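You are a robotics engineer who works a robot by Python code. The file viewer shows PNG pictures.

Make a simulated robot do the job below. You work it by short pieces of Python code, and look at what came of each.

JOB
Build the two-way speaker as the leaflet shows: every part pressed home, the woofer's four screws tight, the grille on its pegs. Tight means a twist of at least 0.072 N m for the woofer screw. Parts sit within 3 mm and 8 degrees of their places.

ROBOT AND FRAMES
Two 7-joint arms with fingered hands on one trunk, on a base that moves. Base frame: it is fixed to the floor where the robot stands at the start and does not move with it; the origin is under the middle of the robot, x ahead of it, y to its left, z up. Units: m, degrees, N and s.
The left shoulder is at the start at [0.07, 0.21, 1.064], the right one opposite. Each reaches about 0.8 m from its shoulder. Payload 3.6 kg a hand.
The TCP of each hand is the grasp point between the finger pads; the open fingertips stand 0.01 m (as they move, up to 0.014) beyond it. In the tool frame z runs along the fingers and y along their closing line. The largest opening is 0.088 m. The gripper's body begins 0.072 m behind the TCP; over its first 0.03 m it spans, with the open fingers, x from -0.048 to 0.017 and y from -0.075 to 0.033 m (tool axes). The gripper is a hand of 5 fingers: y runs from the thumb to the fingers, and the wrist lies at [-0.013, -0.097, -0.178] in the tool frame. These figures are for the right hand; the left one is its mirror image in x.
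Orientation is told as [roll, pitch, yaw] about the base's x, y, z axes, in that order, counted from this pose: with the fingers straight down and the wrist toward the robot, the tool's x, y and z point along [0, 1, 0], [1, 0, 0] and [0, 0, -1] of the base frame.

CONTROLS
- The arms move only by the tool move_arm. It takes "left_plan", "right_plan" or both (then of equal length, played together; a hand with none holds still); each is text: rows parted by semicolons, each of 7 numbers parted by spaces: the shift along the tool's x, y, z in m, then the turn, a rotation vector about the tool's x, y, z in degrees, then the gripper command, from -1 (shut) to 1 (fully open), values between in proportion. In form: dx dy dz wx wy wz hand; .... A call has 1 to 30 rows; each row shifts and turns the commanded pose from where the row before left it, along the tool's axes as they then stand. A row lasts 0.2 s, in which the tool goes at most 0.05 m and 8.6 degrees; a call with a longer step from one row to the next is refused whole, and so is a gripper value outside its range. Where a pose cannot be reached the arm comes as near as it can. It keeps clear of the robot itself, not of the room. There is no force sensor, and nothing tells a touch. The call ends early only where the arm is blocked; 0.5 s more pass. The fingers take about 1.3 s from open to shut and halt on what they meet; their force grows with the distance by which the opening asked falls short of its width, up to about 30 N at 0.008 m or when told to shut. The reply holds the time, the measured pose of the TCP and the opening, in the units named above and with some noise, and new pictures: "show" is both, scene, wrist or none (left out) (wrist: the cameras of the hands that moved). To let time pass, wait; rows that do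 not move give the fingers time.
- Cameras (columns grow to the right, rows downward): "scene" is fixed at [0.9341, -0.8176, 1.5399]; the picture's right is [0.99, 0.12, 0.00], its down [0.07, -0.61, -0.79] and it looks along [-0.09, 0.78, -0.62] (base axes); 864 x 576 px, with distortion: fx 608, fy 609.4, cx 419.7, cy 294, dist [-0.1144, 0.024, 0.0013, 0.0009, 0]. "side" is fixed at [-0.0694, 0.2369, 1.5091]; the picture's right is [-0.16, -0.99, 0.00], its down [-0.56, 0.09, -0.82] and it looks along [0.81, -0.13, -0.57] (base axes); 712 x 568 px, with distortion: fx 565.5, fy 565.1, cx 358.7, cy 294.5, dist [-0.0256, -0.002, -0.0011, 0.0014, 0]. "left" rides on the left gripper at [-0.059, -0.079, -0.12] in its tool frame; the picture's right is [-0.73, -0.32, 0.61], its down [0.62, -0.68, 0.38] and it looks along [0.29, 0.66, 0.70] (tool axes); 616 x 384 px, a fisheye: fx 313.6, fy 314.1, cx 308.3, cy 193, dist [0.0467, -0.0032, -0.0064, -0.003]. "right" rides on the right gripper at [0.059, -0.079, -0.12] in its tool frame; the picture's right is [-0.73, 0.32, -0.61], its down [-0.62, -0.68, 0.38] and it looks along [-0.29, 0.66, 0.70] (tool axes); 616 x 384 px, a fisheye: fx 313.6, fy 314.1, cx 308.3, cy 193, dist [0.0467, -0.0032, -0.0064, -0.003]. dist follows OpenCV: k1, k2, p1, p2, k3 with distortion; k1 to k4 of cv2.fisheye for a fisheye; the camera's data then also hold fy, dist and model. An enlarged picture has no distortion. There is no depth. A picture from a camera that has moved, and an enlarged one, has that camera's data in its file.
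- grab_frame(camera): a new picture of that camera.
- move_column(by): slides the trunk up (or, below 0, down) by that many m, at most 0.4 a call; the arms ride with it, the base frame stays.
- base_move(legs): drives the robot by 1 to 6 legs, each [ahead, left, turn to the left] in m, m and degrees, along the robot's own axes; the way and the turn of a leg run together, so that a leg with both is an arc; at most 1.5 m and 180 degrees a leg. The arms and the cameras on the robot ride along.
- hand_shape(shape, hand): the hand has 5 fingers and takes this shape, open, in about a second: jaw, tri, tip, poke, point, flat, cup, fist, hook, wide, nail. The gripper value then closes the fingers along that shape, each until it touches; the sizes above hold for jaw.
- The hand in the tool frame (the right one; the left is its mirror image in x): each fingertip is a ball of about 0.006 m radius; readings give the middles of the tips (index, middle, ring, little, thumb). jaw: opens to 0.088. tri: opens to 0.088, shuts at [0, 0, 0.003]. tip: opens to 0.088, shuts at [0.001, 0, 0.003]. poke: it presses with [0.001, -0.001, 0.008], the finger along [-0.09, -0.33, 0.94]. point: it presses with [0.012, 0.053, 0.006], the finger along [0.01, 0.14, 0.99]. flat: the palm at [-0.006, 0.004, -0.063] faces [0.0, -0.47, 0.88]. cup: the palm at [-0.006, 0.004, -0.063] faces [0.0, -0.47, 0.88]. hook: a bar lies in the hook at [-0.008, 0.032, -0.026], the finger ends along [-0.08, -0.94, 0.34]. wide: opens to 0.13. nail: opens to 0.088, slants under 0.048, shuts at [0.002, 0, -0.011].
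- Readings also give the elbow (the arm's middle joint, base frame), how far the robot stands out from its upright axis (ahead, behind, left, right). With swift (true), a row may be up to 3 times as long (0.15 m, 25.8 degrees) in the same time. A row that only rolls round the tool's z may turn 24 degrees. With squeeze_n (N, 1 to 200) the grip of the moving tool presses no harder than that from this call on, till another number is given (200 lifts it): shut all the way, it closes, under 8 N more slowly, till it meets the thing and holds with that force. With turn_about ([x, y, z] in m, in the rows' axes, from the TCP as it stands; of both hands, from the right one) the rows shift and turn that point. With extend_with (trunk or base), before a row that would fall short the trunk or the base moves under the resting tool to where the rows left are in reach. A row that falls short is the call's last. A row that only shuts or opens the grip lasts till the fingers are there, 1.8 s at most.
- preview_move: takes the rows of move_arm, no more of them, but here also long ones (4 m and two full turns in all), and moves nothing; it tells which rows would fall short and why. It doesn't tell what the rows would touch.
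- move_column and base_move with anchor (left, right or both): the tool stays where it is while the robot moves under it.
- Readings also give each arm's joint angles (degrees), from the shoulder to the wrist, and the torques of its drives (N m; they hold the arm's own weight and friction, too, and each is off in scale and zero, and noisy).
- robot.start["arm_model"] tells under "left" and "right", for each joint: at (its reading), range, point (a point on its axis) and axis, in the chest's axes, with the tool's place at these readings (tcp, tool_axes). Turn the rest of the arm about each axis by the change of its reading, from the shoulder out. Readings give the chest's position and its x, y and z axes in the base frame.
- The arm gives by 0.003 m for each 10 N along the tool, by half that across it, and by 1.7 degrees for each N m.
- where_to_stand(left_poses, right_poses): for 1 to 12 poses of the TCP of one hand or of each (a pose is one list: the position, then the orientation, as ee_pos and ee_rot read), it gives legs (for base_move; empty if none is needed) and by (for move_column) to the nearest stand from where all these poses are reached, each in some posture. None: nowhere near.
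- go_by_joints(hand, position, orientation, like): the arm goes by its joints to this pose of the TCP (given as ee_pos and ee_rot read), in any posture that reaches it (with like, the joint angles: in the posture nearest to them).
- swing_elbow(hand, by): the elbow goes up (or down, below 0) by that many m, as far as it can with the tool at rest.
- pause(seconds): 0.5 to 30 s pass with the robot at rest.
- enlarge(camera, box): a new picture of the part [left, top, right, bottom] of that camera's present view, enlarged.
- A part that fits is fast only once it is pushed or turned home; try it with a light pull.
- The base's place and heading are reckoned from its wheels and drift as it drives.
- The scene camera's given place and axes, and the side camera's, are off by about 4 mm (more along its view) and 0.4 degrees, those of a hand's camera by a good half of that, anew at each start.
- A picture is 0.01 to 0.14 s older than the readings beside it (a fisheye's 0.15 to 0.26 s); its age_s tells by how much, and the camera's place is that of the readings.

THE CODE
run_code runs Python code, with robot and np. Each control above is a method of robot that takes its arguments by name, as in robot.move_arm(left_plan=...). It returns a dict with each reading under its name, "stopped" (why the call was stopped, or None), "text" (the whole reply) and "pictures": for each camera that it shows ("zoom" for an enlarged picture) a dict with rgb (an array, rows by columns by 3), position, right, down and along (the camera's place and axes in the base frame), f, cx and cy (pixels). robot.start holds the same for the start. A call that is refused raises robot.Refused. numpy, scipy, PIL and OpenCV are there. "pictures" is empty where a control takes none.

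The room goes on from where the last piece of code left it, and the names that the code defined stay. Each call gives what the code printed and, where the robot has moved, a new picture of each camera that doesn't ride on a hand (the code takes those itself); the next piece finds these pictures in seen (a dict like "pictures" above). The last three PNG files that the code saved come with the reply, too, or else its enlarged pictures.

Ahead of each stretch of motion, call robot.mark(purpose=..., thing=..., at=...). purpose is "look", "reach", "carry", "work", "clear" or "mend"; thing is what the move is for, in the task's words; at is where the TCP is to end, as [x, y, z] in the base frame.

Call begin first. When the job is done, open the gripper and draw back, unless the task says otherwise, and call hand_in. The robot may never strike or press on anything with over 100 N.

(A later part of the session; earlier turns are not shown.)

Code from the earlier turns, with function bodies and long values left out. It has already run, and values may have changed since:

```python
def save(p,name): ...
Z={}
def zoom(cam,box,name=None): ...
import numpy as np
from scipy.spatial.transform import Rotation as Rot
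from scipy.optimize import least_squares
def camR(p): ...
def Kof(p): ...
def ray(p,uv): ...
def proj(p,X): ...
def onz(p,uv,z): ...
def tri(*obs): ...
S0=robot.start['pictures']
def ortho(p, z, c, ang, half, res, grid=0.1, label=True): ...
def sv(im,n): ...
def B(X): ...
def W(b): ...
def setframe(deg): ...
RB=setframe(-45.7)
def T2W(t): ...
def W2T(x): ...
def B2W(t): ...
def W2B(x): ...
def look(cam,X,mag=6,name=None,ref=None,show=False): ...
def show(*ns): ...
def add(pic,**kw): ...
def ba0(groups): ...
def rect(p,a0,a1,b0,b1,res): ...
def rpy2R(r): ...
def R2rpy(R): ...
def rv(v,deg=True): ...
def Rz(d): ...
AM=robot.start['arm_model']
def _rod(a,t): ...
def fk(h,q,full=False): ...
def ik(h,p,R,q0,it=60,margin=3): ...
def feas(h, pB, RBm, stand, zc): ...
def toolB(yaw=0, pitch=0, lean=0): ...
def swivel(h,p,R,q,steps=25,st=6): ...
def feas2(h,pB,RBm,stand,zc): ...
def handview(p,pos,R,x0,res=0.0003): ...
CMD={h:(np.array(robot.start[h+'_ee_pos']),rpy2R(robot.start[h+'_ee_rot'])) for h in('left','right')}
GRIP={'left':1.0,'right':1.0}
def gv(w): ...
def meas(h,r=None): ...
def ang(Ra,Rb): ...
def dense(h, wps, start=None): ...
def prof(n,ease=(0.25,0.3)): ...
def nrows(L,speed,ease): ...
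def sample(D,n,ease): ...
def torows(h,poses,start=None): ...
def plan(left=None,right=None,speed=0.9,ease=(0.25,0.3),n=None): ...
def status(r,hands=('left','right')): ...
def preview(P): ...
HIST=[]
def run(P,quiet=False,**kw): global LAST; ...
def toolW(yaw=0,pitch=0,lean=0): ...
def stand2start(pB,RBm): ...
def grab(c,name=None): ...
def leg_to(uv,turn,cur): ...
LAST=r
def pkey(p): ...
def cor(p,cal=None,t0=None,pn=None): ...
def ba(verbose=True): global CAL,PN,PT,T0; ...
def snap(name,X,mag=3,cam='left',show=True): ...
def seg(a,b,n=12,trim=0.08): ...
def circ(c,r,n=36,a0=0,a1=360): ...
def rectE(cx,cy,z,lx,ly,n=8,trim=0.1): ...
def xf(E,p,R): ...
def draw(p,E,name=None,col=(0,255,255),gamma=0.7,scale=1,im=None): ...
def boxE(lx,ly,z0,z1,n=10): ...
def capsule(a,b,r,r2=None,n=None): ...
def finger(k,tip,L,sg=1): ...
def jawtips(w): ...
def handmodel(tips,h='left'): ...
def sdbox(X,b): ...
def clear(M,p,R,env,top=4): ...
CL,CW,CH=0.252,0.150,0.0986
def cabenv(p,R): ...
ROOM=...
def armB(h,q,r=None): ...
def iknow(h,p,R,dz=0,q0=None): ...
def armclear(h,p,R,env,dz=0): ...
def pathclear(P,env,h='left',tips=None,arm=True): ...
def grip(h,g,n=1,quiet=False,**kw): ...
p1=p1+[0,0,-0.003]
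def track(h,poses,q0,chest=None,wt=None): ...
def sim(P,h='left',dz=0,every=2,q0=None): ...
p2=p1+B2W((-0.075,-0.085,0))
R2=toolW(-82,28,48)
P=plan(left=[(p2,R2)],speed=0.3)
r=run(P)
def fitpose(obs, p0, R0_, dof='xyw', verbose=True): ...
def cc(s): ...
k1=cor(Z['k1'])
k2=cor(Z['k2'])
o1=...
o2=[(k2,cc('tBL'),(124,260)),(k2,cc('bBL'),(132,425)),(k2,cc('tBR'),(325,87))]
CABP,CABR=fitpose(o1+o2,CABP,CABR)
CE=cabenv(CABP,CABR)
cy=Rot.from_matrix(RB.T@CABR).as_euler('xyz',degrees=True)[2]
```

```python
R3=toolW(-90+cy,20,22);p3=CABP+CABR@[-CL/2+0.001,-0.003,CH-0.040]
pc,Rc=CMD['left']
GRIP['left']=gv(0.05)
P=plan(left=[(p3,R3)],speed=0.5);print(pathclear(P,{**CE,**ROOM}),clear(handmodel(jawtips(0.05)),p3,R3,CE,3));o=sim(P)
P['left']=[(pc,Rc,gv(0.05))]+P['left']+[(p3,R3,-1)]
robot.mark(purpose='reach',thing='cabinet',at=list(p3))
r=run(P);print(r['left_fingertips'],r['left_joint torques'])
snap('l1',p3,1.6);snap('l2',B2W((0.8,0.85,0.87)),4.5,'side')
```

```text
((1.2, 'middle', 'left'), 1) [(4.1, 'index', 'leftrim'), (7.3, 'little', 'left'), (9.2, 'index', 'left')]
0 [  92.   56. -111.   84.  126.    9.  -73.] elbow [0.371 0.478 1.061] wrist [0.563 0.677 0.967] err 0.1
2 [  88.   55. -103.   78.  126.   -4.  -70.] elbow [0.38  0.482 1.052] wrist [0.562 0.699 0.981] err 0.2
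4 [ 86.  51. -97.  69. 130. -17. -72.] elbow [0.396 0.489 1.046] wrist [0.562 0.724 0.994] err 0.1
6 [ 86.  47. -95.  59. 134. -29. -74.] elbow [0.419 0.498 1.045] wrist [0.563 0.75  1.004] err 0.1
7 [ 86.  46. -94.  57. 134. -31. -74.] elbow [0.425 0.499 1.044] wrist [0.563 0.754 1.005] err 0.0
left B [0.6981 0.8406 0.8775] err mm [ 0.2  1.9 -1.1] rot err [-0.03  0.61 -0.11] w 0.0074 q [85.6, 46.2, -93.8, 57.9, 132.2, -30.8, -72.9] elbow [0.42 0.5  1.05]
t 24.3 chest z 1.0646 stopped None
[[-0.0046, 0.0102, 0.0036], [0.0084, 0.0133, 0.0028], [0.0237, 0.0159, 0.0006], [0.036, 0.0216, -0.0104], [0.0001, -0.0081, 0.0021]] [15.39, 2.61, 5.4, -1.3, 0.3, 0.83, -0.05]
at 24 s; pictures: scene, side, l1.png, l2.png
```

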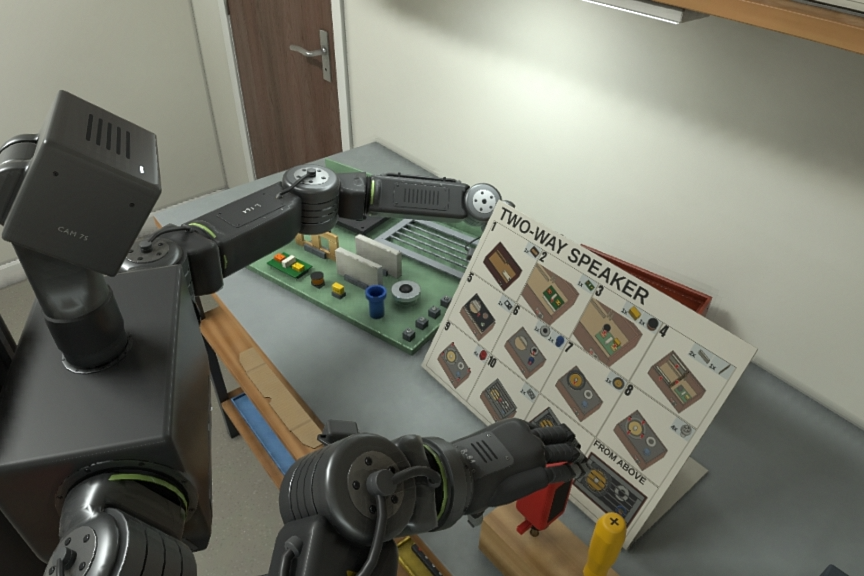

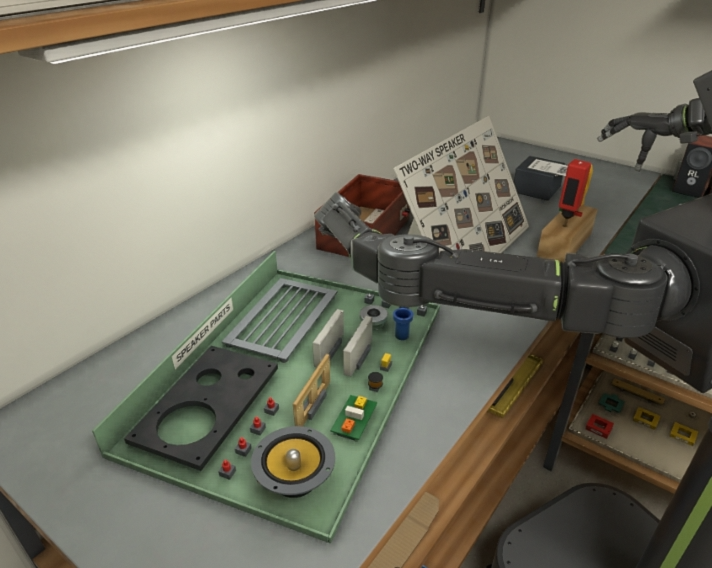

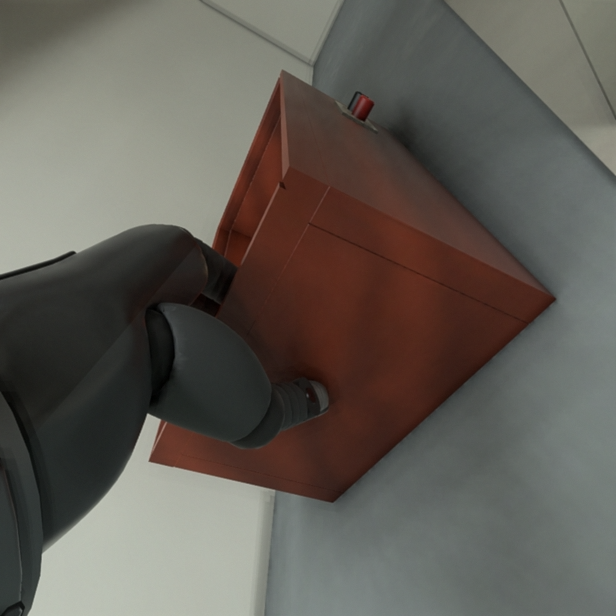

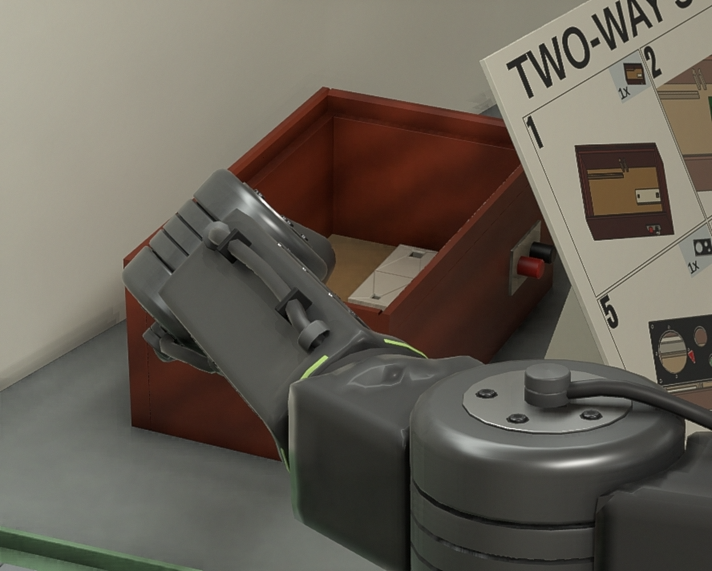

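```python
ax=CABR[:,1]
R4=rv(-ax*5)@R3;p4=p3+[0,0,0.03]
robot.mark(purpose='carry',thing='cabinet',at=list(p4))
r=run(plan(left=[(p4,R4)],speed=0.15));print(r['left_fingertips'],r['left_joint torques'])
snap('m1',p4,1.6);snap('m2',B2W((0.8,0.85,0.88)),4.5,'side')
```

```text
left B [0.6975 0.8428 0.9081] err mm [-0.4  4.  -0.5] rot err [0.03 0.31 0.  ] w 0.0074 q [85.6, 48.5, -90.7, 60.0, 136.1, -30.3, -75.2] elbow [0.41 0.5  1.05]
t 26.2 chest z 1.0678 stopped None
[[-0.0045, 0.0082, 0.0031], [0.0072, 0.0122, 0.0031], [0.0227, 0.0184, 0.0008], [0.0359, 0.0261, -0.0102], [0.0034, -0.0114, 0.0019]] [20.66, 0.24, 9.89, 0.7, 1.62, 1.76, 0.16]
at 26 s; pictures: scene, side, m1.png, m2.png
```

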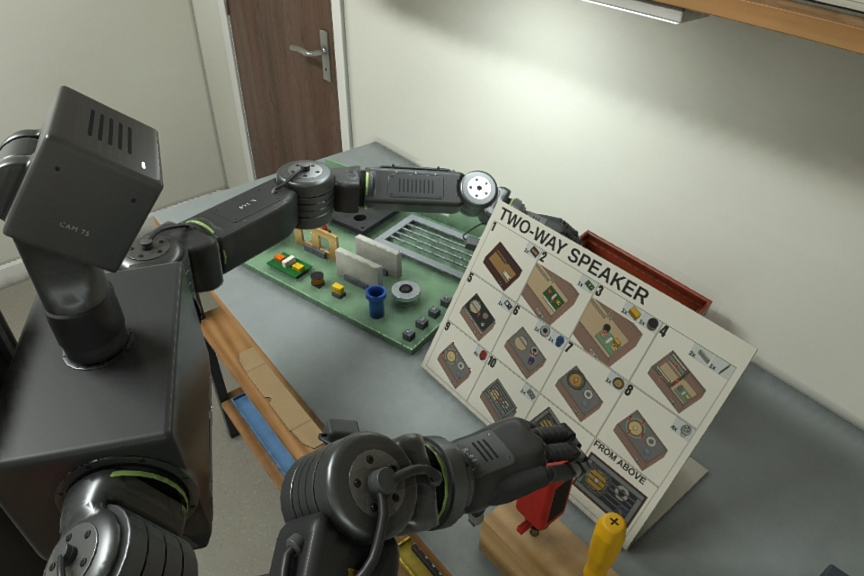

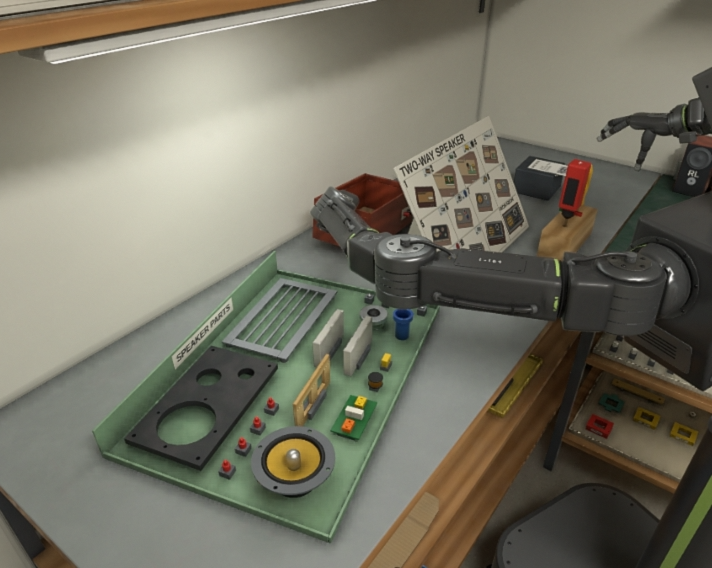

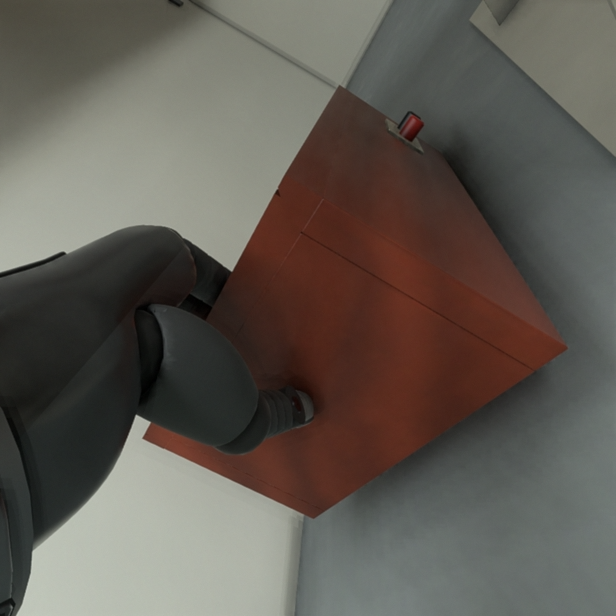

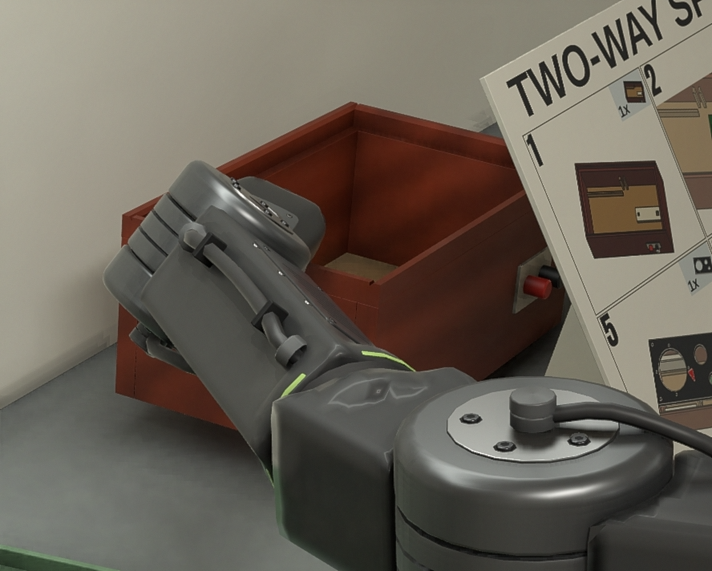

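```python
m1=cor(Z['m1']);m2=cor(Z['m2'])
o1=[(m1,cc('bFL'),(567,348)),(m1,cc('bBL'),(314,518)),(m1,cc('tBL'),(143,438)),(m1,cc('tFL'),(279,186)),(m1,cc('tFR'),(339,85)),(m1,cc('bFR'),(442,153))]
o2=[(m2,cc('tBL'),(122,214)),(m2,cc('bBL'),(116,393)),(m2,cc('tBR'),(354,102)),(m2,cc('tFL'),(378,285))]
pp,RR=fitpose(o1+o2,CABP,CABR,'xyzuvw')
for s in('bFL','bBL','bFR','bBR'): print(s,W2B(pp+RR@cc(s)))
def wrench(h,ra,rb):
    q=rb[h+'_joint angles'];p,R,pts,axs=fk(h,q,True);J=np.vstack([np.cross(axs,p-pts).T,axs.T])
    dt=np.array(rb[h+'_joint torques'])-ra[h+'_joint torques'];w=np.linalg.lstsq(J.T,dt,rcond=None)[0];A=np.array(rb['chest axes']).T
    return W2B(A@w[:3]),W2B(A@w[3:])
print(wrench('left',HIST[-2],HIST[-1]))
print(clear(handmodel(LAST['left_fingertips']),*meas('left'),cabenv(pp,RR),8))
```

```text
B [0.8075 0.8632 0.837 ] rot [0.6668 6.5363 7.2709] res [-1.6  2.   1.1  1.3  3.7  3.   1.8 -3.3  1.7 -0.5  0.1 -3.6 -0.6 -0.1  0.1 -3.  -1.2 -0.6 -0.1 -4.1]
bFL [0.6927 0.7729 0.8505]
bBL [0.6739 0.9218 0.8522]
bFR [0.9411 0.8046 0.8218]
bBR [0.9223 0.9534 0.8235]
(array([ 2.8688, -3.4493,  6.9277]), array([ 0.7408, -1.1389,  0.1218]))
[(-3.7, 'thumb', 'left'), (-2.8, 'index', 'leftrim'), (-1.5, 'index', 'left'), (-1.2, 'middle', 'left'), (-1.2, 'ring', 'left'), (-0.6, 'little', 'left'), (2.8, 'little', 'leftrim'), (3.6, 'middle', 'leftrim')]
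at 26 s; pictures: none, as the robot has not moved
```

```python
ax=RR[:,1]
R5=rv(-ax*11)@R4;p5=p4+[0,0,0.012]
r=run(plan(left=[(p5,R5)],speed=0.25));print(r['left_fingertips'],r['left_joint torques'])
snap('n1',p5,1.6);snap('n2',B2W((0.8,0.85,0.89)),4.5,'side')
```

```text
left B [0.6969 0.8423 0.921 ] err mm [-1.   3.5  0.4] rot err [-0.41  0.07 -0.16] w 0.0066 q [76.0, 50.1, -76.2, 60.4, 144.8, -30.4, -85.4] elbow [0.4  0.49 1.02]
t 28.4 chest z 1.0645 stopped None
[[-0.0113, 0.0051, 0.0023], [0.0094, 0.0125, 0.0022], [0.0227, 0.0184, 0.0008], [0.0359, 0.0248, -0.0094], [0.0024, -0.0143, 0.0021]] [21.04, 1.0, 10.81, 2.21, 2.24, 1.28, 0.48]
at 28 s; pictures: scene, side, n1.png, n2.png
```

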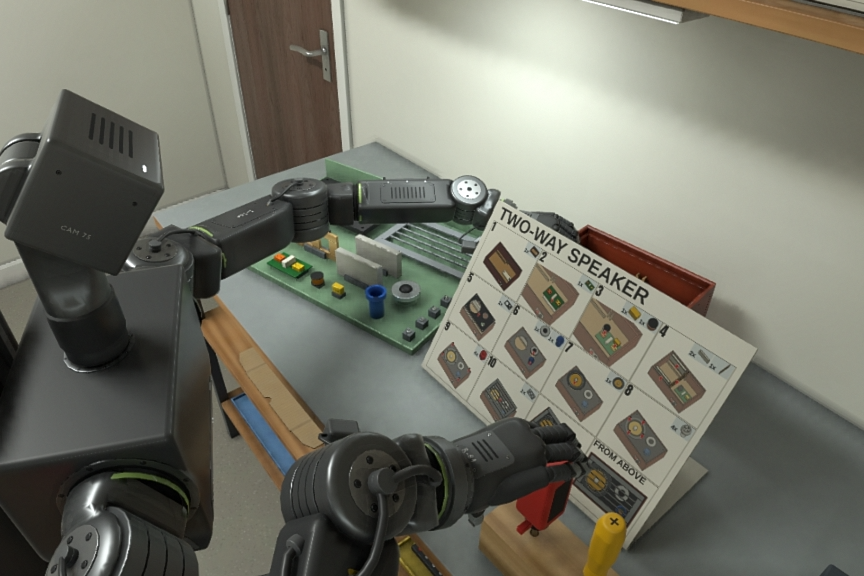

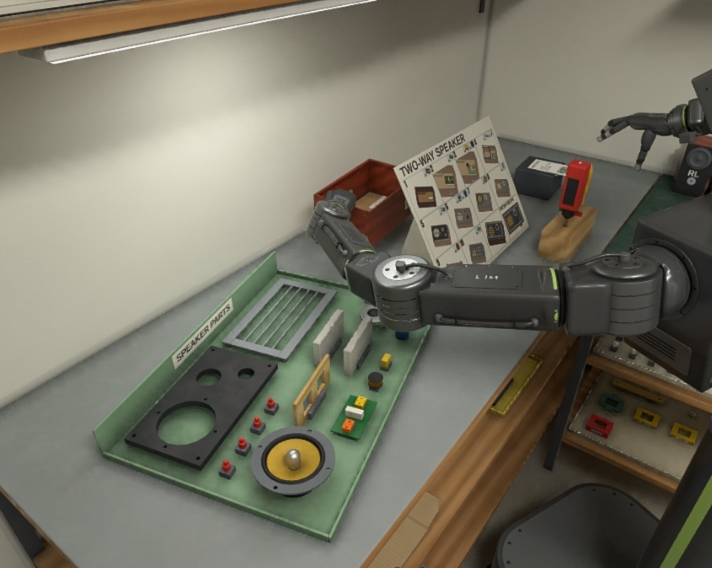

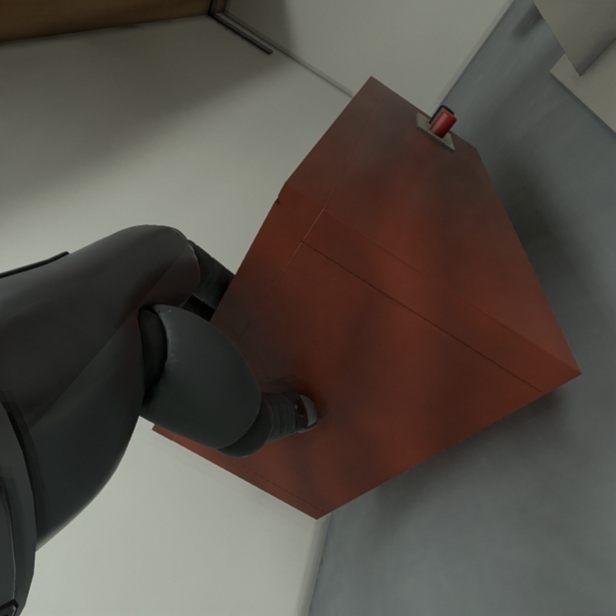

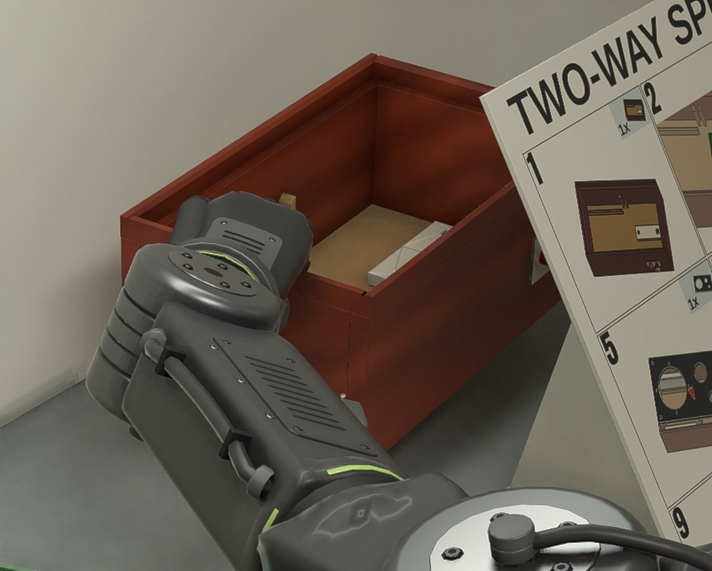

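```python
n1=cor(Z['n1']);n2=cor(Z['n2'])
o1=[(n1,cc('bFL'),(581,374)),(n1,cc('bBL'),(316,519)),(n1,cc('tBL'),(152,430)),(n1,cc('tFL'),(280,193)),(n1,cc('tFR'),(371,75)),(n1,cc('bFR'),(476,147))]
o2=[(n2,cc('tBL'),(120,216)),(n2,cc('tBR'),(372,54)),(n2,cc('tFL'),(369,296))]
pp,RR=fitpose(o1+o2,pp,RR,'xyzuvw')
for s in('bFL','bBL','bFR','bBR'): print(s,W2B(pp+RR@cc(s)))
print(wrench('left',HIST[-3],HIST[-1]))
print(clear(handmodel(LAST['left_fingertips']),*meas('left'),cabenv(pp,RR),8))
snap('n3',p5,1.6,show=False)
print(np.abs(Z['n3']['rgb'].astype(int)-Z['n1']['rgb']).mean())
ph,Rh=meas('left');INH=(Rh.T@(pp-ph),Rh.T@RR)
```

```text
B [0.8147 0.8562 0.8639] rot [ 1.0414 -1.3326  3.8107] res [-0.8  0.8  0.4  2.4  1.1  2.4  2.2 -5.5  0.5  0.9 -0.1 -0.6 -1.7 -0.3  3.9 -1.5 -1.5 -4.9]
bFL [0.6941 0.773  0.8596]
bBL [0.684  0.9226 0.8624]
bFR [0.9454 0.7897 0.8655]
bBR [0.9354 0.9394 0.8682]
(array([  0.4539, -13.1858,   7.8729]), array([ 1.6414, -2.1503,  1.4021]))
[(-3.9, 'thumb', 'left'), (-1.5, 'index', 'leftrim'), (-1.4, 'ring', 'left'), (-1.0, 'middle', 'left'), (-0.9, 'little', 'left'), (-0.1, 'little', 'leftrim'), (-0.0, 'index', 'left'), (5.1, 'middle', 'leftrim')]
1.5422174551638836
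at 28 s; pictures: 174_zoom.png
```

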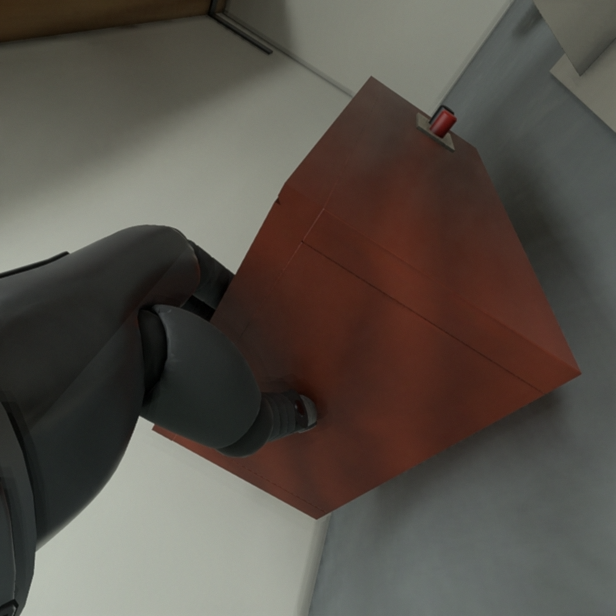

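```python
def uline(a,b):
    (o1,d1),(o2,d2)=[tuple(W2B(x)[1:] for x in ray(*k)) for k in(a,b)]
    t=np.linalg.solve(np.stack([d1,-d2],1),o2-o1);return o1+d1*t[0]
sc=cor(S0['scene']);sd=cor(S0['side'])
print('shelf front low edge',uline((sc,(864,50)),(sd,(0,55))),'lamp',uline((sc,(683,22)),(sd,(52,62))))
def cabpts(p,R): return xf(boxE(CL,CW+0.0,0,CH,25),p,R)[:,:3]
def hand_for(pc,Rc,inh=None):
    a,b=inh or INH;R=Rc@b.T;return pc-R@a,R
CABT=(B2W((0.682,0.436,0.82)),RB@Rz(0))
pe,Re=hand_for(*CABT);print(W2B(pe),R2rpy(Re))
for dz in(0.2,0.26,0.33): print(dz,feas2('left',W2B(pe),RB.T@Re,(0.682,0.061,-23.3),1.064+dz))
```

```text
shelf front low edge [0.8906 1.3675] lamp [0.7984 1.3678]
[0.5649 0.4311 0.8799] [ 19.4004 -34.3199 -36.3486]
0.2 (np.float64(23.14557349148894), array([-42.8544,  12.9964,  25.419 , 119.2572, -78.7761,  55.6269,  76.0616]), array([0.369 , 0.0712, 1.0289]))
0.26 (np.float64(37.49561418506222), array([-28.0485,  69.5168, -38.499 , 106.5044,  42.6053,  33.0832, -23.0786]), array([0.2422, 0.2821, 1.2037]))
0.33 (np.float64(44.284309338508784), array([-20.6901,  56.8229, -42.6033,  88.9669,  25.9596,  36.7157, -11.4169]), array([0.2718, 0.2622, 1.2141]))
at 28 s; pictures: none, as the robot has not moved
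```

```python
Z['f2']['st']=0;Z['f1']['st']=0
print('shelf',uline((sc,(864,50)),(cor(Z['f2']),(185,44))),'lamp',uline((sc,(683,22)),(cor(Z['f2']),(137,55))))
ROOM['shelf']=(B2W((0.6,0.87,1.40)),RB,np.array([0.8,0.17,0.035]))
def cabpose(u,v,z,yaw=0,tip=0): return B2W((u,v,z)),RB@Rz(yaw)@rv([0,-tip,0])
def shifted(h,dz): return (CMD[h][0]+[0,0,dz],CMD[h][1])
def checkcarry(P,dz):
    o=sim(P,dz=dz,every=3);M=handmodel(LAST['left_fingertips']);w=[]
    for (p,R,g),(q,el,e) in zip(P['left'],o):
        X=cabpts(p+R@INH[0],R@INH[1]);wr=p+R@[0.013,-0.097,-0.178];v=capsule(el,wr,0.05)
        w.append((min((round(sdbox(X,b).min()*1000),n) for n,b in ROOM.items()),clear(M,p,R,ROOM,1)[0],min((round((sdbox(v[:,:3],b)-0.05).min()*1000),n) for n,b in ROOM.items()),round(X[:,2].min(),3)))
    for x in w[::2]: print(x)
DZ=0.24
old=CMD['left'];CMD['left']=shifted('left',DZ)
wp=[hand_for(*cabpose(0.73,0.70,1.13,3,5)),hand_for(*cabpose(0.67,0.50,1.10,0,5)),hand_for(*cabpose(0.68,0.435,0.93,0,2)),hand_for(*cabpose(0.682,0.436,0.86,0,1))]
P=plan(left=wp,speed=0.6);print(len(P['left']));checkcarry(P,DZ)
CMD['left']=old
```

```text
shelf [0.7407 1.4   ] lamp [0.7388 1.3824]
27
0 [ 76.  51. -76.  62. 145. -29. -85.] elbow [0.397 0.489 1.258] wrist [0.532 0.747 1.243] err 0.0
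3 [ 74.  61. -77.  77. 145. -25. -82.] elbow [0.348 0.463 1.264] wrist [0.504 0.71  1.248] err 0.1
6 [ 69.  77. -74.  97. 151. -20. -83.] elbow [0.284 0.409 1.276] wrist [0.459 0.642 1.252] err 0.1
9 [  96.   93. -106.  114.  164.  -18.  -96.] elbow [0.238 0.341 1.298] wrist [0.42  0.565 1.251] err 0.2
12 [  94.  109. -107.  128.  161.  -20.  -98.] elbow [0.212 0.259 1.291] wrist [0.389 0.487 1.241] err 0.1
15 [  94.  124. -114.  140.  159.  -24. -106.] elbow [0.21  0.178 1.282] wrist [0.375 0.41  1.214] err 0.2
18 [ 101.  128. -138.  139.  155.  -22. -121.] elbow [0.217 0.155 1.249] wrist [0.384 0.37  1.141] err 0.2
21 [ 100.  121. -147.  133.  164.  -19. -138.] elbow [0.212 0.187 1.255] wrist [0.391 0.355 1.065] err 28.2
24 [  97.  113. -147.  131.  164.  -15. -136.] elbow [0.211 0.227 1.267] wrist [0.394 0.355 1.013] err 63.4
26 [  96.  111. -147.  130.  164.  -14. -136.] elbow [0.211 0.237 1.269] wrist [0.395 0.356 1.002] err 70.8
((68, 'wall'), (67.5, 'wrist', 'shelf'), (70, 'shelf'), np.float64(1.1))
((52, 'leaflet'), (64.2, 'wrist', 'shelf'), (67, 'shelf'), np.float64(1.105))
((30, 'leaflet'), (60.7, 'wrist', 'shelf'), (66, 'shelf'), np.float64(1.112))
((47, 'leaflet'), (72.3, 'wrist', 'shelf'), (77, 'shelf'), np.float64(1.118))
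((53, 'leaflet'), (102.0, 'wrist', 'shelf'), (107, 'shelf'), np.float64(1.119))
((37, 'leaflet'), (129.2, 'palm', 'shelf'), (148, 'shelf'), np.float64(1.115))
((54, 'leaflet'), (167.0, 'ring', 'leaflet'), (196, 'shelf'), np.float64(1.108))
((98, 'leaflet'), (205.5, 'ring', 'leaflet'), (249, 'shelf'), np.float64(1.095))
((115, 'leaflet'), (219.2, 'ring', 'leaflet'), (302, 'shelf'), np.float64(1.057))
((88, 'wedge'), (210.5, 'ring', 'leaflet'), (348, 'shelf'), np.float64(1.004))
((85, 'wedge'), (194.3, 'ring', 'leaflet'), (352, 'leaflet'), np.float64(0.949))
((67, 'leaflet'), (174.6, 'ring', 'leaflet'), (335, 'leaflet'), np.float64(0.901))
((50, 'leaflet'), (160.0, 'ring', 'leaflet'), (323, 'leaflet'), np.float64(0.869))
((43, 'leaflet'), (154.4, 'ring', 'leaflet'), (318, 'leaflet'), np.float64(0.858))
at 28 s; pictures: none, as the robot has not moved
```

```python
def manifold(h,pc,Rr,q0,st=12,n=70):
    big=dict(AM[h]);rg=AM[h]['range'];AM[h]['range']=[[-720,720]]*7
    try:
        q,e,_=ik(h,pc,Rr,q0,it=100,margin=0);out=[]
        if e>1e-3: return []
        prev=None
        for k in range(n):
            pp,RR,pts,axs=fk(h,q,True);J=np.vstack([np.cross(axs,pp-pts).T,0.2*axs.T]);nn=np.linalg.svd(J)[2][-1]
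            if prev is not None and nn@prev<0: nn=-nn
            prev=nn;out.append((q.copy(),pts[3]));q,e,_=ik(h,pc,Rr,q+nn*st,it=10,margin=0)
    finally: AM[h]['range']=rg
    return out
def postures(h,p,R,stand=None,zc=None,step=2):
    if stand is None: c=np.array(LAST['chest position']);A=np.array(LAST['chest axes']).T
    else: c=B2W((stand[0],stand[1],0));A=RB@Rz(90+stand[2])
    if zc: c=np.array([c[0],c[1],zc])
    rg=np.array(AM[h]['range']);res=[]
    for q,el in manifold(h,A.T@(p-c),A.T@R,[20,50,-40,90,40,30,0],n=80):
        for fl in(0,1):
            qq=q.copy()
            if fl: qq[4]+=180;qq[5]*=-1;qq[6]+=180
            qq=(qq+180)%360-180;m=np.minimum(qq-rg[:,0],rg[:,1]-qq).min()
            if m>0: res.append((qq[5]>0,round(m),np.round(qq),np.round(W2B(A@el+c),2)))
    for s in(False,True):
        for x in [x for x in res if x[0]==s][::step]: print('  ',*x[1:])
print('here');postures('left',pe,Re,zc=1.30)
print('back');postures('left',pe,Re,(0.72,-0.12,-10),zc=1.30)
```

```text
here
   19 [ -33.   74.  -34.  112. -132.  -33.  153.] [0.24 0.29 1.2 ]
   10 [ -42.   68.  -21.  112. -144.  -28.  162.] [0.23 0.26 1.19]
   7 [ -49.   47.    0.  112.  157.  -26. -148.] [0.25 0.17 1.14]
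   17 [ -49.   40.    5.  112.  140.  -30. -134.] [0.27 0.14 1.12]
   19 [ -47.   31.   11.  112.  124.  -37. -122.] [0.3  0.12 1.1 ]
   22 [ -44.   20.   18.  112.  110.  -48. -114.] [0.34 0.09 1.07]
   20 [ -38.    7.   27.  112.   99.  -61. -110.] [0.4  0.07 1.05]
   5 [ -31.   -4.   36.  112.   90.  -76. -109.] [0.47 0.08 1.03]
   14 [  53.   77. -133.  112. -107.  -51.  137.] [0.27 0.38 1.23]
   31 [  38.   79. -116.  112. -111.  -48.  139.] [0.26 0.36 1.23]
   31 [  23.   80.  -98.  112. -114.  -45.  141.] [0.25 0.35 1.22]
   29 [   7.   80.  -81.  112. -117.  -42.  143.] [0.25 0.34 1.22]
   27 [  -9.   79.  -63.  112. -121.  -39.  145.] [0.24 0.32 1.21]
   23 [ -24.   77.  -46.  112. -126.  -36.  149.] [0.24 0.31 1.21]
   17 [ -36.   72.  -30.  112. -135.  -32.  155.] [0.23 0.28 1.2 ]
   6 [ -44.   67.  -18.  112. -148.  -27.  166.] [0.23 0.25 1.19]
   12 [ -49.   46.    2.  112.  152.  -27. -144.] [0.26 0.16 1.14]
   18 [ -48.   38.    7.  112.  135.  -31. -131.] [0.28 0.14 1.12]
   20 [ -46.   28.   13.  112.  120.  -40. -120.] [0.31 0.11 1.09]
   32 [-33.  74. -34. 112.  48.  33. -27.] [0.24 0.29 1.2 ]
   24 [-42.  68. -21. 112.  36.  28. -18.] [0.23 0.26 1.19]
   20 [-46.  62. -13. 112.  20.  25.  -4.] [0.23 0.23 1.18]
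   18 [-48.  56.  -7. 112.   3.  24.  10.] [0.24 0.21 1.16]
   17 [-49.  50.  -2. 112. -15.  25.  25.] [0.25 0.18 1.15]
   17 [-49.  44.   3. 112. -32.  27.  39.] [0.26 0.16 1.13]
   18 [-48.  36.   8. 112. -48.  33.  52.] [0.28 0.13 1.11]
   21 [-45.  25.  15. 112. -63.  42.  62.] [0.32 0.1  1.09]
   25 [-41.  13.  22. 112. -76.  55.  68.] [0.37 0.08 1.06]
   12 [-35.   1.  31. 112. -86.  69.  71.] [0.43 0.07 1.04]
   5 [  60.   75. -142.  112.   75.   54.  -43.] [0.28 0.39 1.23]
   22 [  46.   78. -125.  112.   71.   49.  -42.] [0.26 0.37 1.23]
   32 [  30.   80. -107.  112.   68.   46.  -40.] [0.26 0.36 1.22]
   32 [ 15.  80. -90. 112.  65.  43. -38.] [0.25 0.34 1.22]
   32 [ -1.  79. -72. 112.  61.  41. -36.] [0.25 0.33 1.22]
   32 [-16.  78. -55. 112.  57.  38. -34.] [0.24 0.32 1.21]
   32 [-30.  75. -38. 112.  50.  34. -29.] [0.24 0.3  1.2 ]
   26 [-40.  70. -24. 112.  39.  29. -20.] [0.23 0.27 1.19]
   20 [-46.  63. -14. 112.  24.  26.  -8.] [0.23 0.24 1.18]
   18 [-48.  58.  -8. 112.   7.  24.   7.] [0.24 0.21 1.17]
   17 [-49.  52.  -3. 112. -11.  24.  21.] [0.25 0.19 1.15]
   17 [-49.  46.   2. 112. -28.  27.  36.] [0.26 0.16 1.14]
   18 [-48.  38.   7. 112. -45.  31.  49.] [0.28 0.14 1.12]
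   20 [-46.  28.  13. 112. -60.  40.  60.] [0.31 0.11 1.09]
back
   6 [  22.   52.  -50.   73.  158.  -39. -131.] [0.32 0.12 1.12]
   21 [  16.   47.  -37.   73.  143.  -42. -122.] [0.33 0.1  1.09]
   34 [  11.   41.  -23.   73.  127.  -47. -115.] [0.35 0.09 1.07]
   26 [   8.   33.   -9.   73.  112.  -55. -109.] [0.37 0.08 1.05]
   17 [   8.   24.    4.   73.   98.  -64. -106.] [0.41 0.07 1.03]
   6 [  10.   14.   17.   73.   84.  -75. -106.] [0.46 0.07 1.01]
   3 [  63.   55. -118.   73. -139.  -43. -169.] [0.32 0.19 1.2 ]
   10 [  53.   56. -102.   73. -152.  -40. -162.] [0.31 0.17 1.18]
   6 [  23.   52.  -51.   73.  158.  -39. -131.] [0.32 0.12 1.12]
   21 [  16.   48.  -37.   73.  143.  -42. -122.] [0.33 0.1  1.1 ]
   34 [  11.   41.  -23.   73.  128.  -47. -115.] [0.35 0.09 1.07]
   26 [   8.   33.  -10.   73.  113.  -55. -109.] [0.37 0.08 1.05]
   17 [   8.   24.    4.   73.   98.  -64. -106.] [0.41 0.07 1.03]
   7 [   9.   14.   17.   73.   85.  -74. -106.] [0.45 0.07 1.01]
   44 [ 39.  57. -79.  73.   7.  37.  31.] [0.31 0.15 1.15]
   44 [ 30.  55. -64.  73.  -7.  37.  40.] [0.31 0.13 1.14]
   42 [ 22.  52. -50.  73. -22.  39.  49.] [0.32 0.12 1.12]
   39 [ 16.  47. -37.  73. -37.  42.  58.] [0.33 0.1  1.09]
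   34 [ 11.  41. -23.  73. -53.  47.  65.] [0.35 0.09 1.07]
   26 [  8.  33.  -9.  73. -68.  55.  71.] [0.37 0.08 1.05]
   17 [  8.  24.   4.  73. -82.  64.  74.] [0.41 0.07 1.03]
   6 [ 10.  14.  17.  73. -96.  75.  74.] [0.46 0.07 1.01]
   6 [  75.   48. -141.   73.   61.   51.    2.] [0.35 0.22 1.22]
   21 [  67.   53. -126.   73.   48.   45.    7.] [0.33 0.2  1.21]
   37 [  58.   56. -110.   73.   35.   41.   14.] [0.32 0.18 1.19]
   42 [ 49.  57. -95.  73.  21.  39.  22.] [0.31 0.17 1.17]
   44 [ 39.  57. -80.  73.   8.  37.  31.] [0.31 0.15 1.16]
   44 [ 31.  55. -65.  73.  -7.  37.  40.] [0.31 0.13 1.14]
   42 [ 23.  52. -51.  73. -22.  39.  49.] [0.32 0.12 1.12]
   39 [ 16.  48. -37.  73. -37.  42.  58.] [0.33 0.1  1.1 ]
   34 [ 11.  41. -23.  73. -52.  47.  65.] [0.35 0.09 1.07]
   26 [  8.  33. -10.  73. -67.  55.  71.] [0.37 0.08 1.05]
   17 [  8.  24.   4.  73. -82.  64.  74.] [0.41 0.07 1.03]
   7 [  9.  14.  17.  73. -95.  74.  74.] [0.45 0.07 1.01]
at 28 s; pictures: none, as the robot has not moved
```

```python
def column(by,anchor=None):
    global LAST
    r=robot.move_column(by=by,**({'anchor':anchor} if anchor else {}));old=LAST;LAST=r;HIST.append(r)
    for h in CMD:
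        if anchor in(h,'both'): continue
        CMD[h]=(CMD[h][0]+[0,0,by],CMD[h][1])
    if r['stopped']: print(r['text'][:400])
    status(r);return r
robot.mark(purpose='carry',thing='cabinet',at=list(CMD['left'][0]+[0,0,0.24]))
r=column(0.24);print(r['left_fingertips'])
snap('o1',CMD['left'][0],1.6)
P=plan(left=wp,speed=0.6);preview(P)
```

```text
left B [0.6967 0.8414 1.1589] err mm [-1.2  2.6 -1.7] rot err [-0.41  0.07 -0.06] w 0.0081 q [75.8, 50.3, -76.0, 60.7, 144.4, -30.3, -85.0] elbow [0.4  0.49 1.26]
right B [1.0377 0.3635 1.3208] err mm [-0.1  2.9  0.1] rot err [ 0.01  0.09 -0.16] w 0.0878 q [117.8, 81.3, -81.6, 144.2, 72.7, -68.1, 55.8] elbow [ 1.2  -0.02  1.34]
t 32.1 chest z 1.3043 stopped None
[[-0.0021, 0.0101, 0.0034], [0.0091, 0.0115, 0.0029], [0.0225, 0.0165, 0.0005], [0.0355, 0.0207, -0.0097], [-0.0017, -0.0162, 0.0028]]
27 rows: every row is in reach
left fingertips at the last pose, as now bent (base frame): [[0.712, -0.108, 0.921], [0.717, -0.099, 0.924], [0.724, -0.089, 0.933], [0.726, -0.08, 0.947], [0.695, -0.096, 0.906]]
at 32 s; pictures: scene, side, o1.png
```

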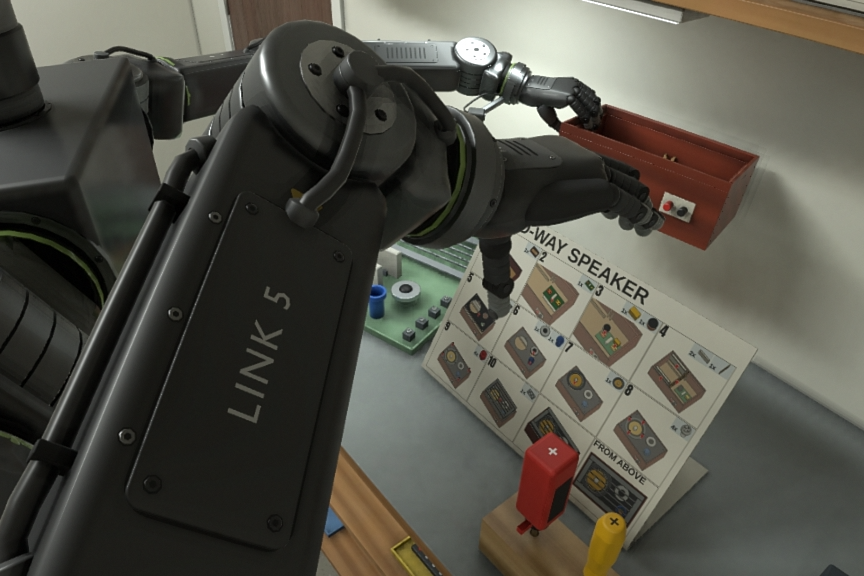

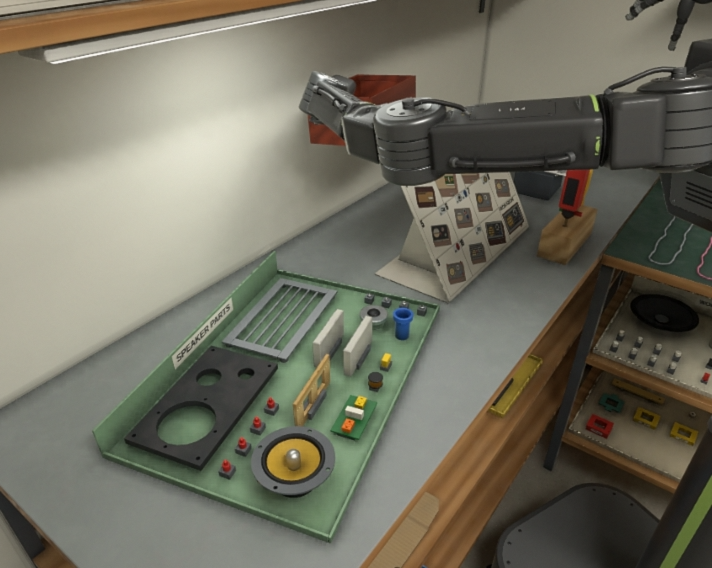

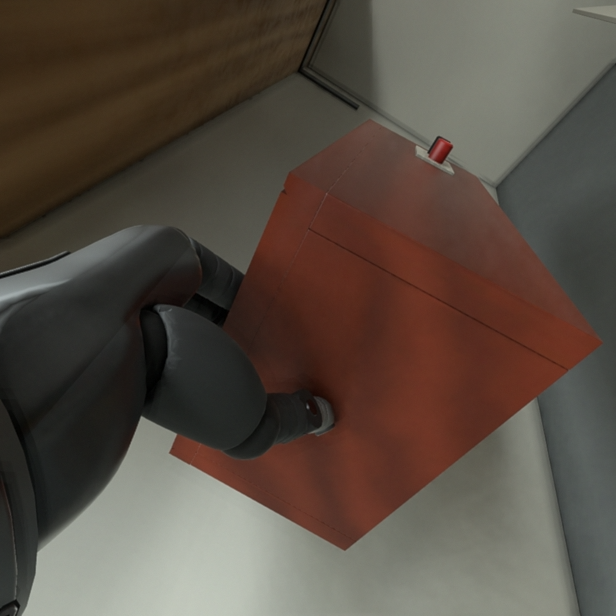

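```python
c1=cor(Z['o1']);sc=cor(dict(seen['scene'],cam='scene'));sd=cor(dict(seen['side'],cam='side'))
o1=[(c1,cc('bFL'),(602,343)),(c1,cc('bBL'),(346,550)),(c1,cc('tBL'),(169,452)),(c1,cc('tFL'),(286,179)),(c1,cc('tFR'),(370,119)),(c1,cc('bFR'),(470,171))]
o2=[(sc,cc('tBR'),(759,155)),(sc,cc('bFR'),(705,249)),(sc,cc('tFL'),(561,124)),(sc,cc('tBL'),(606,103)),(sc,cc('tFR'),(727,185))]
pp,RR=fitpose(o1+o2,pp+[0,0,0.24],RR,'xyzuvw')
for s in('bFL','bBL','bFR','bBR'): print(s,W2B(pp+RR@cc(s)))
print(clear(handmodel(LAST['left_fingertips']),*meas('left'),cabenv(pp,RR),8))
ph,Rh=meas('left');INH0=INH;INH=(Rh.T@(pp-ph),Rh.T@RR)
print(INH0[0]+INH0[1]@[-CL/2,0,CH],INH[0]+INH[1]@[-CL/2,0,CH], (RR.T@(ph-pp)))
snap('o2',ph,6,'scene')
```

```text
B [0.8096 0.8601 1.0909] rot [-4.6909  1.716   9.7877] res [-1.1  0.3 -1.1  0.7  1.3  4.5  1.2 -1.5 -2.4 -2.6  3.4  1.   2.6  0.7 -0.9  1.1 -1.5 -1.8  0.5  0.7  2.6 -1.4]
bFL [0.6984 0.765  1.1008]
bBL [0.6726 0.9123 1.0886]
bFR [0.9466 0.8078 1.0933]
bBR [0.9208 0.9551 1.081 ]
[(-5.3, 'thumb', 'left'), (-1.8, 'index', 'leftrim'), (-0.9, 'ring', 'left'), (-0.5, 'little', 'leftrim'), (-0.0, 'middle', 'left'), (0.2, 'index', 'left'), (4.3, 'little', 'left'), (5.4, 'middle', 'leftrim')]
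[ 0.018   0.0152 -0.0323] [ 0.0185  0.0132 -0.0277] [-0.1164 -0.0045  0.0644]
at 32 s; pictures: o2.png
```

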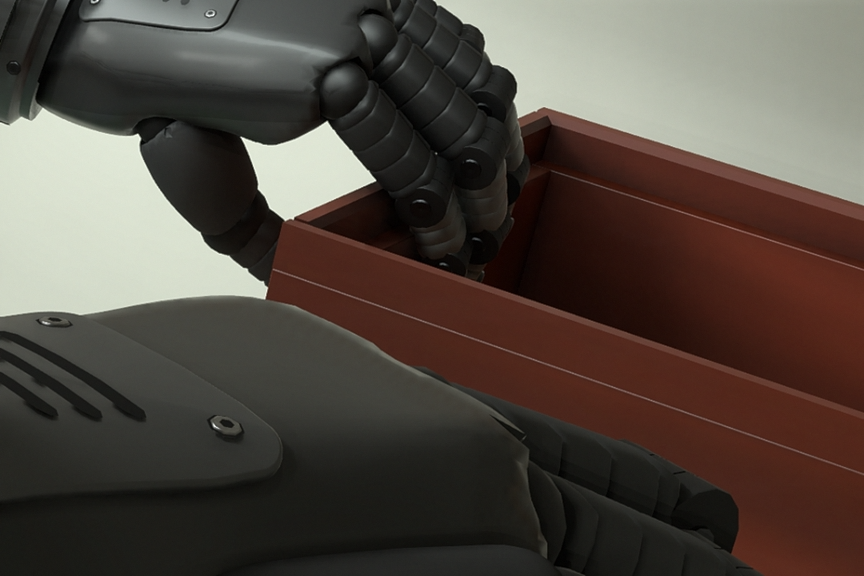

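```python
wp=[hand_for(*cabpose(0.775,0.77,1.122,7,4)),hand_for(*cabpose(0.72,0.60,1.128,4,5)),hand_for(*cabpose(0.69,0.46,1.06,2,4)),hand_for(*cabpose(0.685,0.432,0.95,0,2)),hand_for(*cabpose(0.685,0.432,0.865,0,1))]
P=plan(left=wp,n=30,ease=(0.25,0.3));print(max(np.linalg.norm(a[0]-b[0]) for a,b in zip(P['left'],P['left'][1:])));checkcarry(P,0)
preview(P)
```

```text
0.025957792362816486
0 [ 75.  51. -76.  63. 144. -29. -85.] elbow [0.396 0.489 1.257] wrist [0.533 0.748 1.242] err 0.0
3 [ 70.  59. -72.  76. 147. -25. -88.] elbow [0.355 0.467 1.252] wrist [0.511 0.714 1.239] err 0.1
6 [ 60.  72. -64.  94. 155. -20. -95.] elbow [0.299 0.422 1.255] wrist [0.477 0.654 1.238] err 0.1
9 [  22.   84.  -29.  111.  164.  -17. -104.] elbow [0.254 0.367 1.268] wrist [0.447 0.585 1.238] err 0.1
12 [-48.  74.  42. 126. 145. -20. -89.] elbow [0.227 0.296 1.243] wrist [0.422 0.515 1.238] err 0.0
15 [-60.  59.  51. 137. 137. -25. -87.] elbow [0.22  0.215 1.219] wrist [0.403 0.444 1.223] err 0.1
18 [-65.  44.  47. 143. 135. -32. -97.] elbow [0.238 0.135 1.197] wrist [0.39  0.384 1.182] err 0.1
21 [ -62.   37.   33.  136.  132.  -38. -111.] elbow [0.258 0.108 1.172] wrist [0.385 0.365 1.114] err 0.1
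24 [ -55.   34.   22.  126.  129.  -42. -120.] elbow [0.276 0.108 1.141] wrist [0.386 0.362 1.047] err 0.1
27 [ -50.   32.   17.  118.  129.  -44. -126.] elbow [0.291 0.11  1.119] wrist [0.388 0.362 1.005] err 0.0
29 [ -49.   31.   16.  116.  128.  -45. -127.] elbow [0.295 0.111 1.114] wrist [0.388 0.363 0.996] err 0.0
((44, 'wall'), (68.1, 'wrist', 'shelf'), (70, 'shelf'), np.float64(1.086))
((50, 'leaflet'), (69.5, 'wrist', 'shelf'), (73, 'shelf'), np.float64(1.098))
((30, 'leaflet'), (72.0, 'wrist', 'shelf'), (77, 'shelf'), np.float64(1.108))
((30, 'leaflet'), (80.6, 'wrist', 'shelf'), (86, 'shelf'), np.float64(1.114))
((47, 'leaflet'), (84.0, 'thumb', 'leaflet'), (107, 'shelf'), np.float64(1.115))
((46, 'leaflet'), (106.2, 'thumb', 'leaflet'), (138, 'shelf'), np.float64(1.116))
((39, 'leaflet'), (142.8, 'middle', 'leaflet'), (175, 'shelf'), np.float64(1.117))
((70, 'leaflet'), (175.5, 'ring', 'leaflet'), (219, 'shelf'), np.float64(1.109))
((102, 'leaflet'), (205.5, 'ring', 'leaflet'), (267, 'shelf'), np.float64(1.09))
((121, 'wedge'), (226.0, 'ring', 'leaflet'), (315, 'shelf'), np.float64(1.058))
((97, 'wedge'), (220.5, 'ring', 'leaflet'), (352, 'shelf'), np.float64(1.011))
((89, 'wedge'), (204.6, 'ring', 'leaflet'), (351, 'leaflet'), np.float64(0.961))
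((77, 'leaflet'), (185.2, 'ring', 'leaflet'), (336, 'leaflet'), np.float64(0.916))
((60, 'leaflet'), (170.5, 'ring', 'leaflet'), (324, 'leaflet'), np.float64(0.883))
((50, 'leaflet'), (162.7, 'ring', 'leaflet'), (318, 'leaflet'), np.float64(0.865))
30 rows: every row is in reach
left fingertips at the last pose, as now bent (base frame): [[0.711, -0.115, 0.931], [0.717, -0.106, 0.935], [0.723, -0.097, 0.945], [0.725, -0.088, 0.96], [0.697, -0.1, 0.915]]
at 32 s; pictures: scene, side
```

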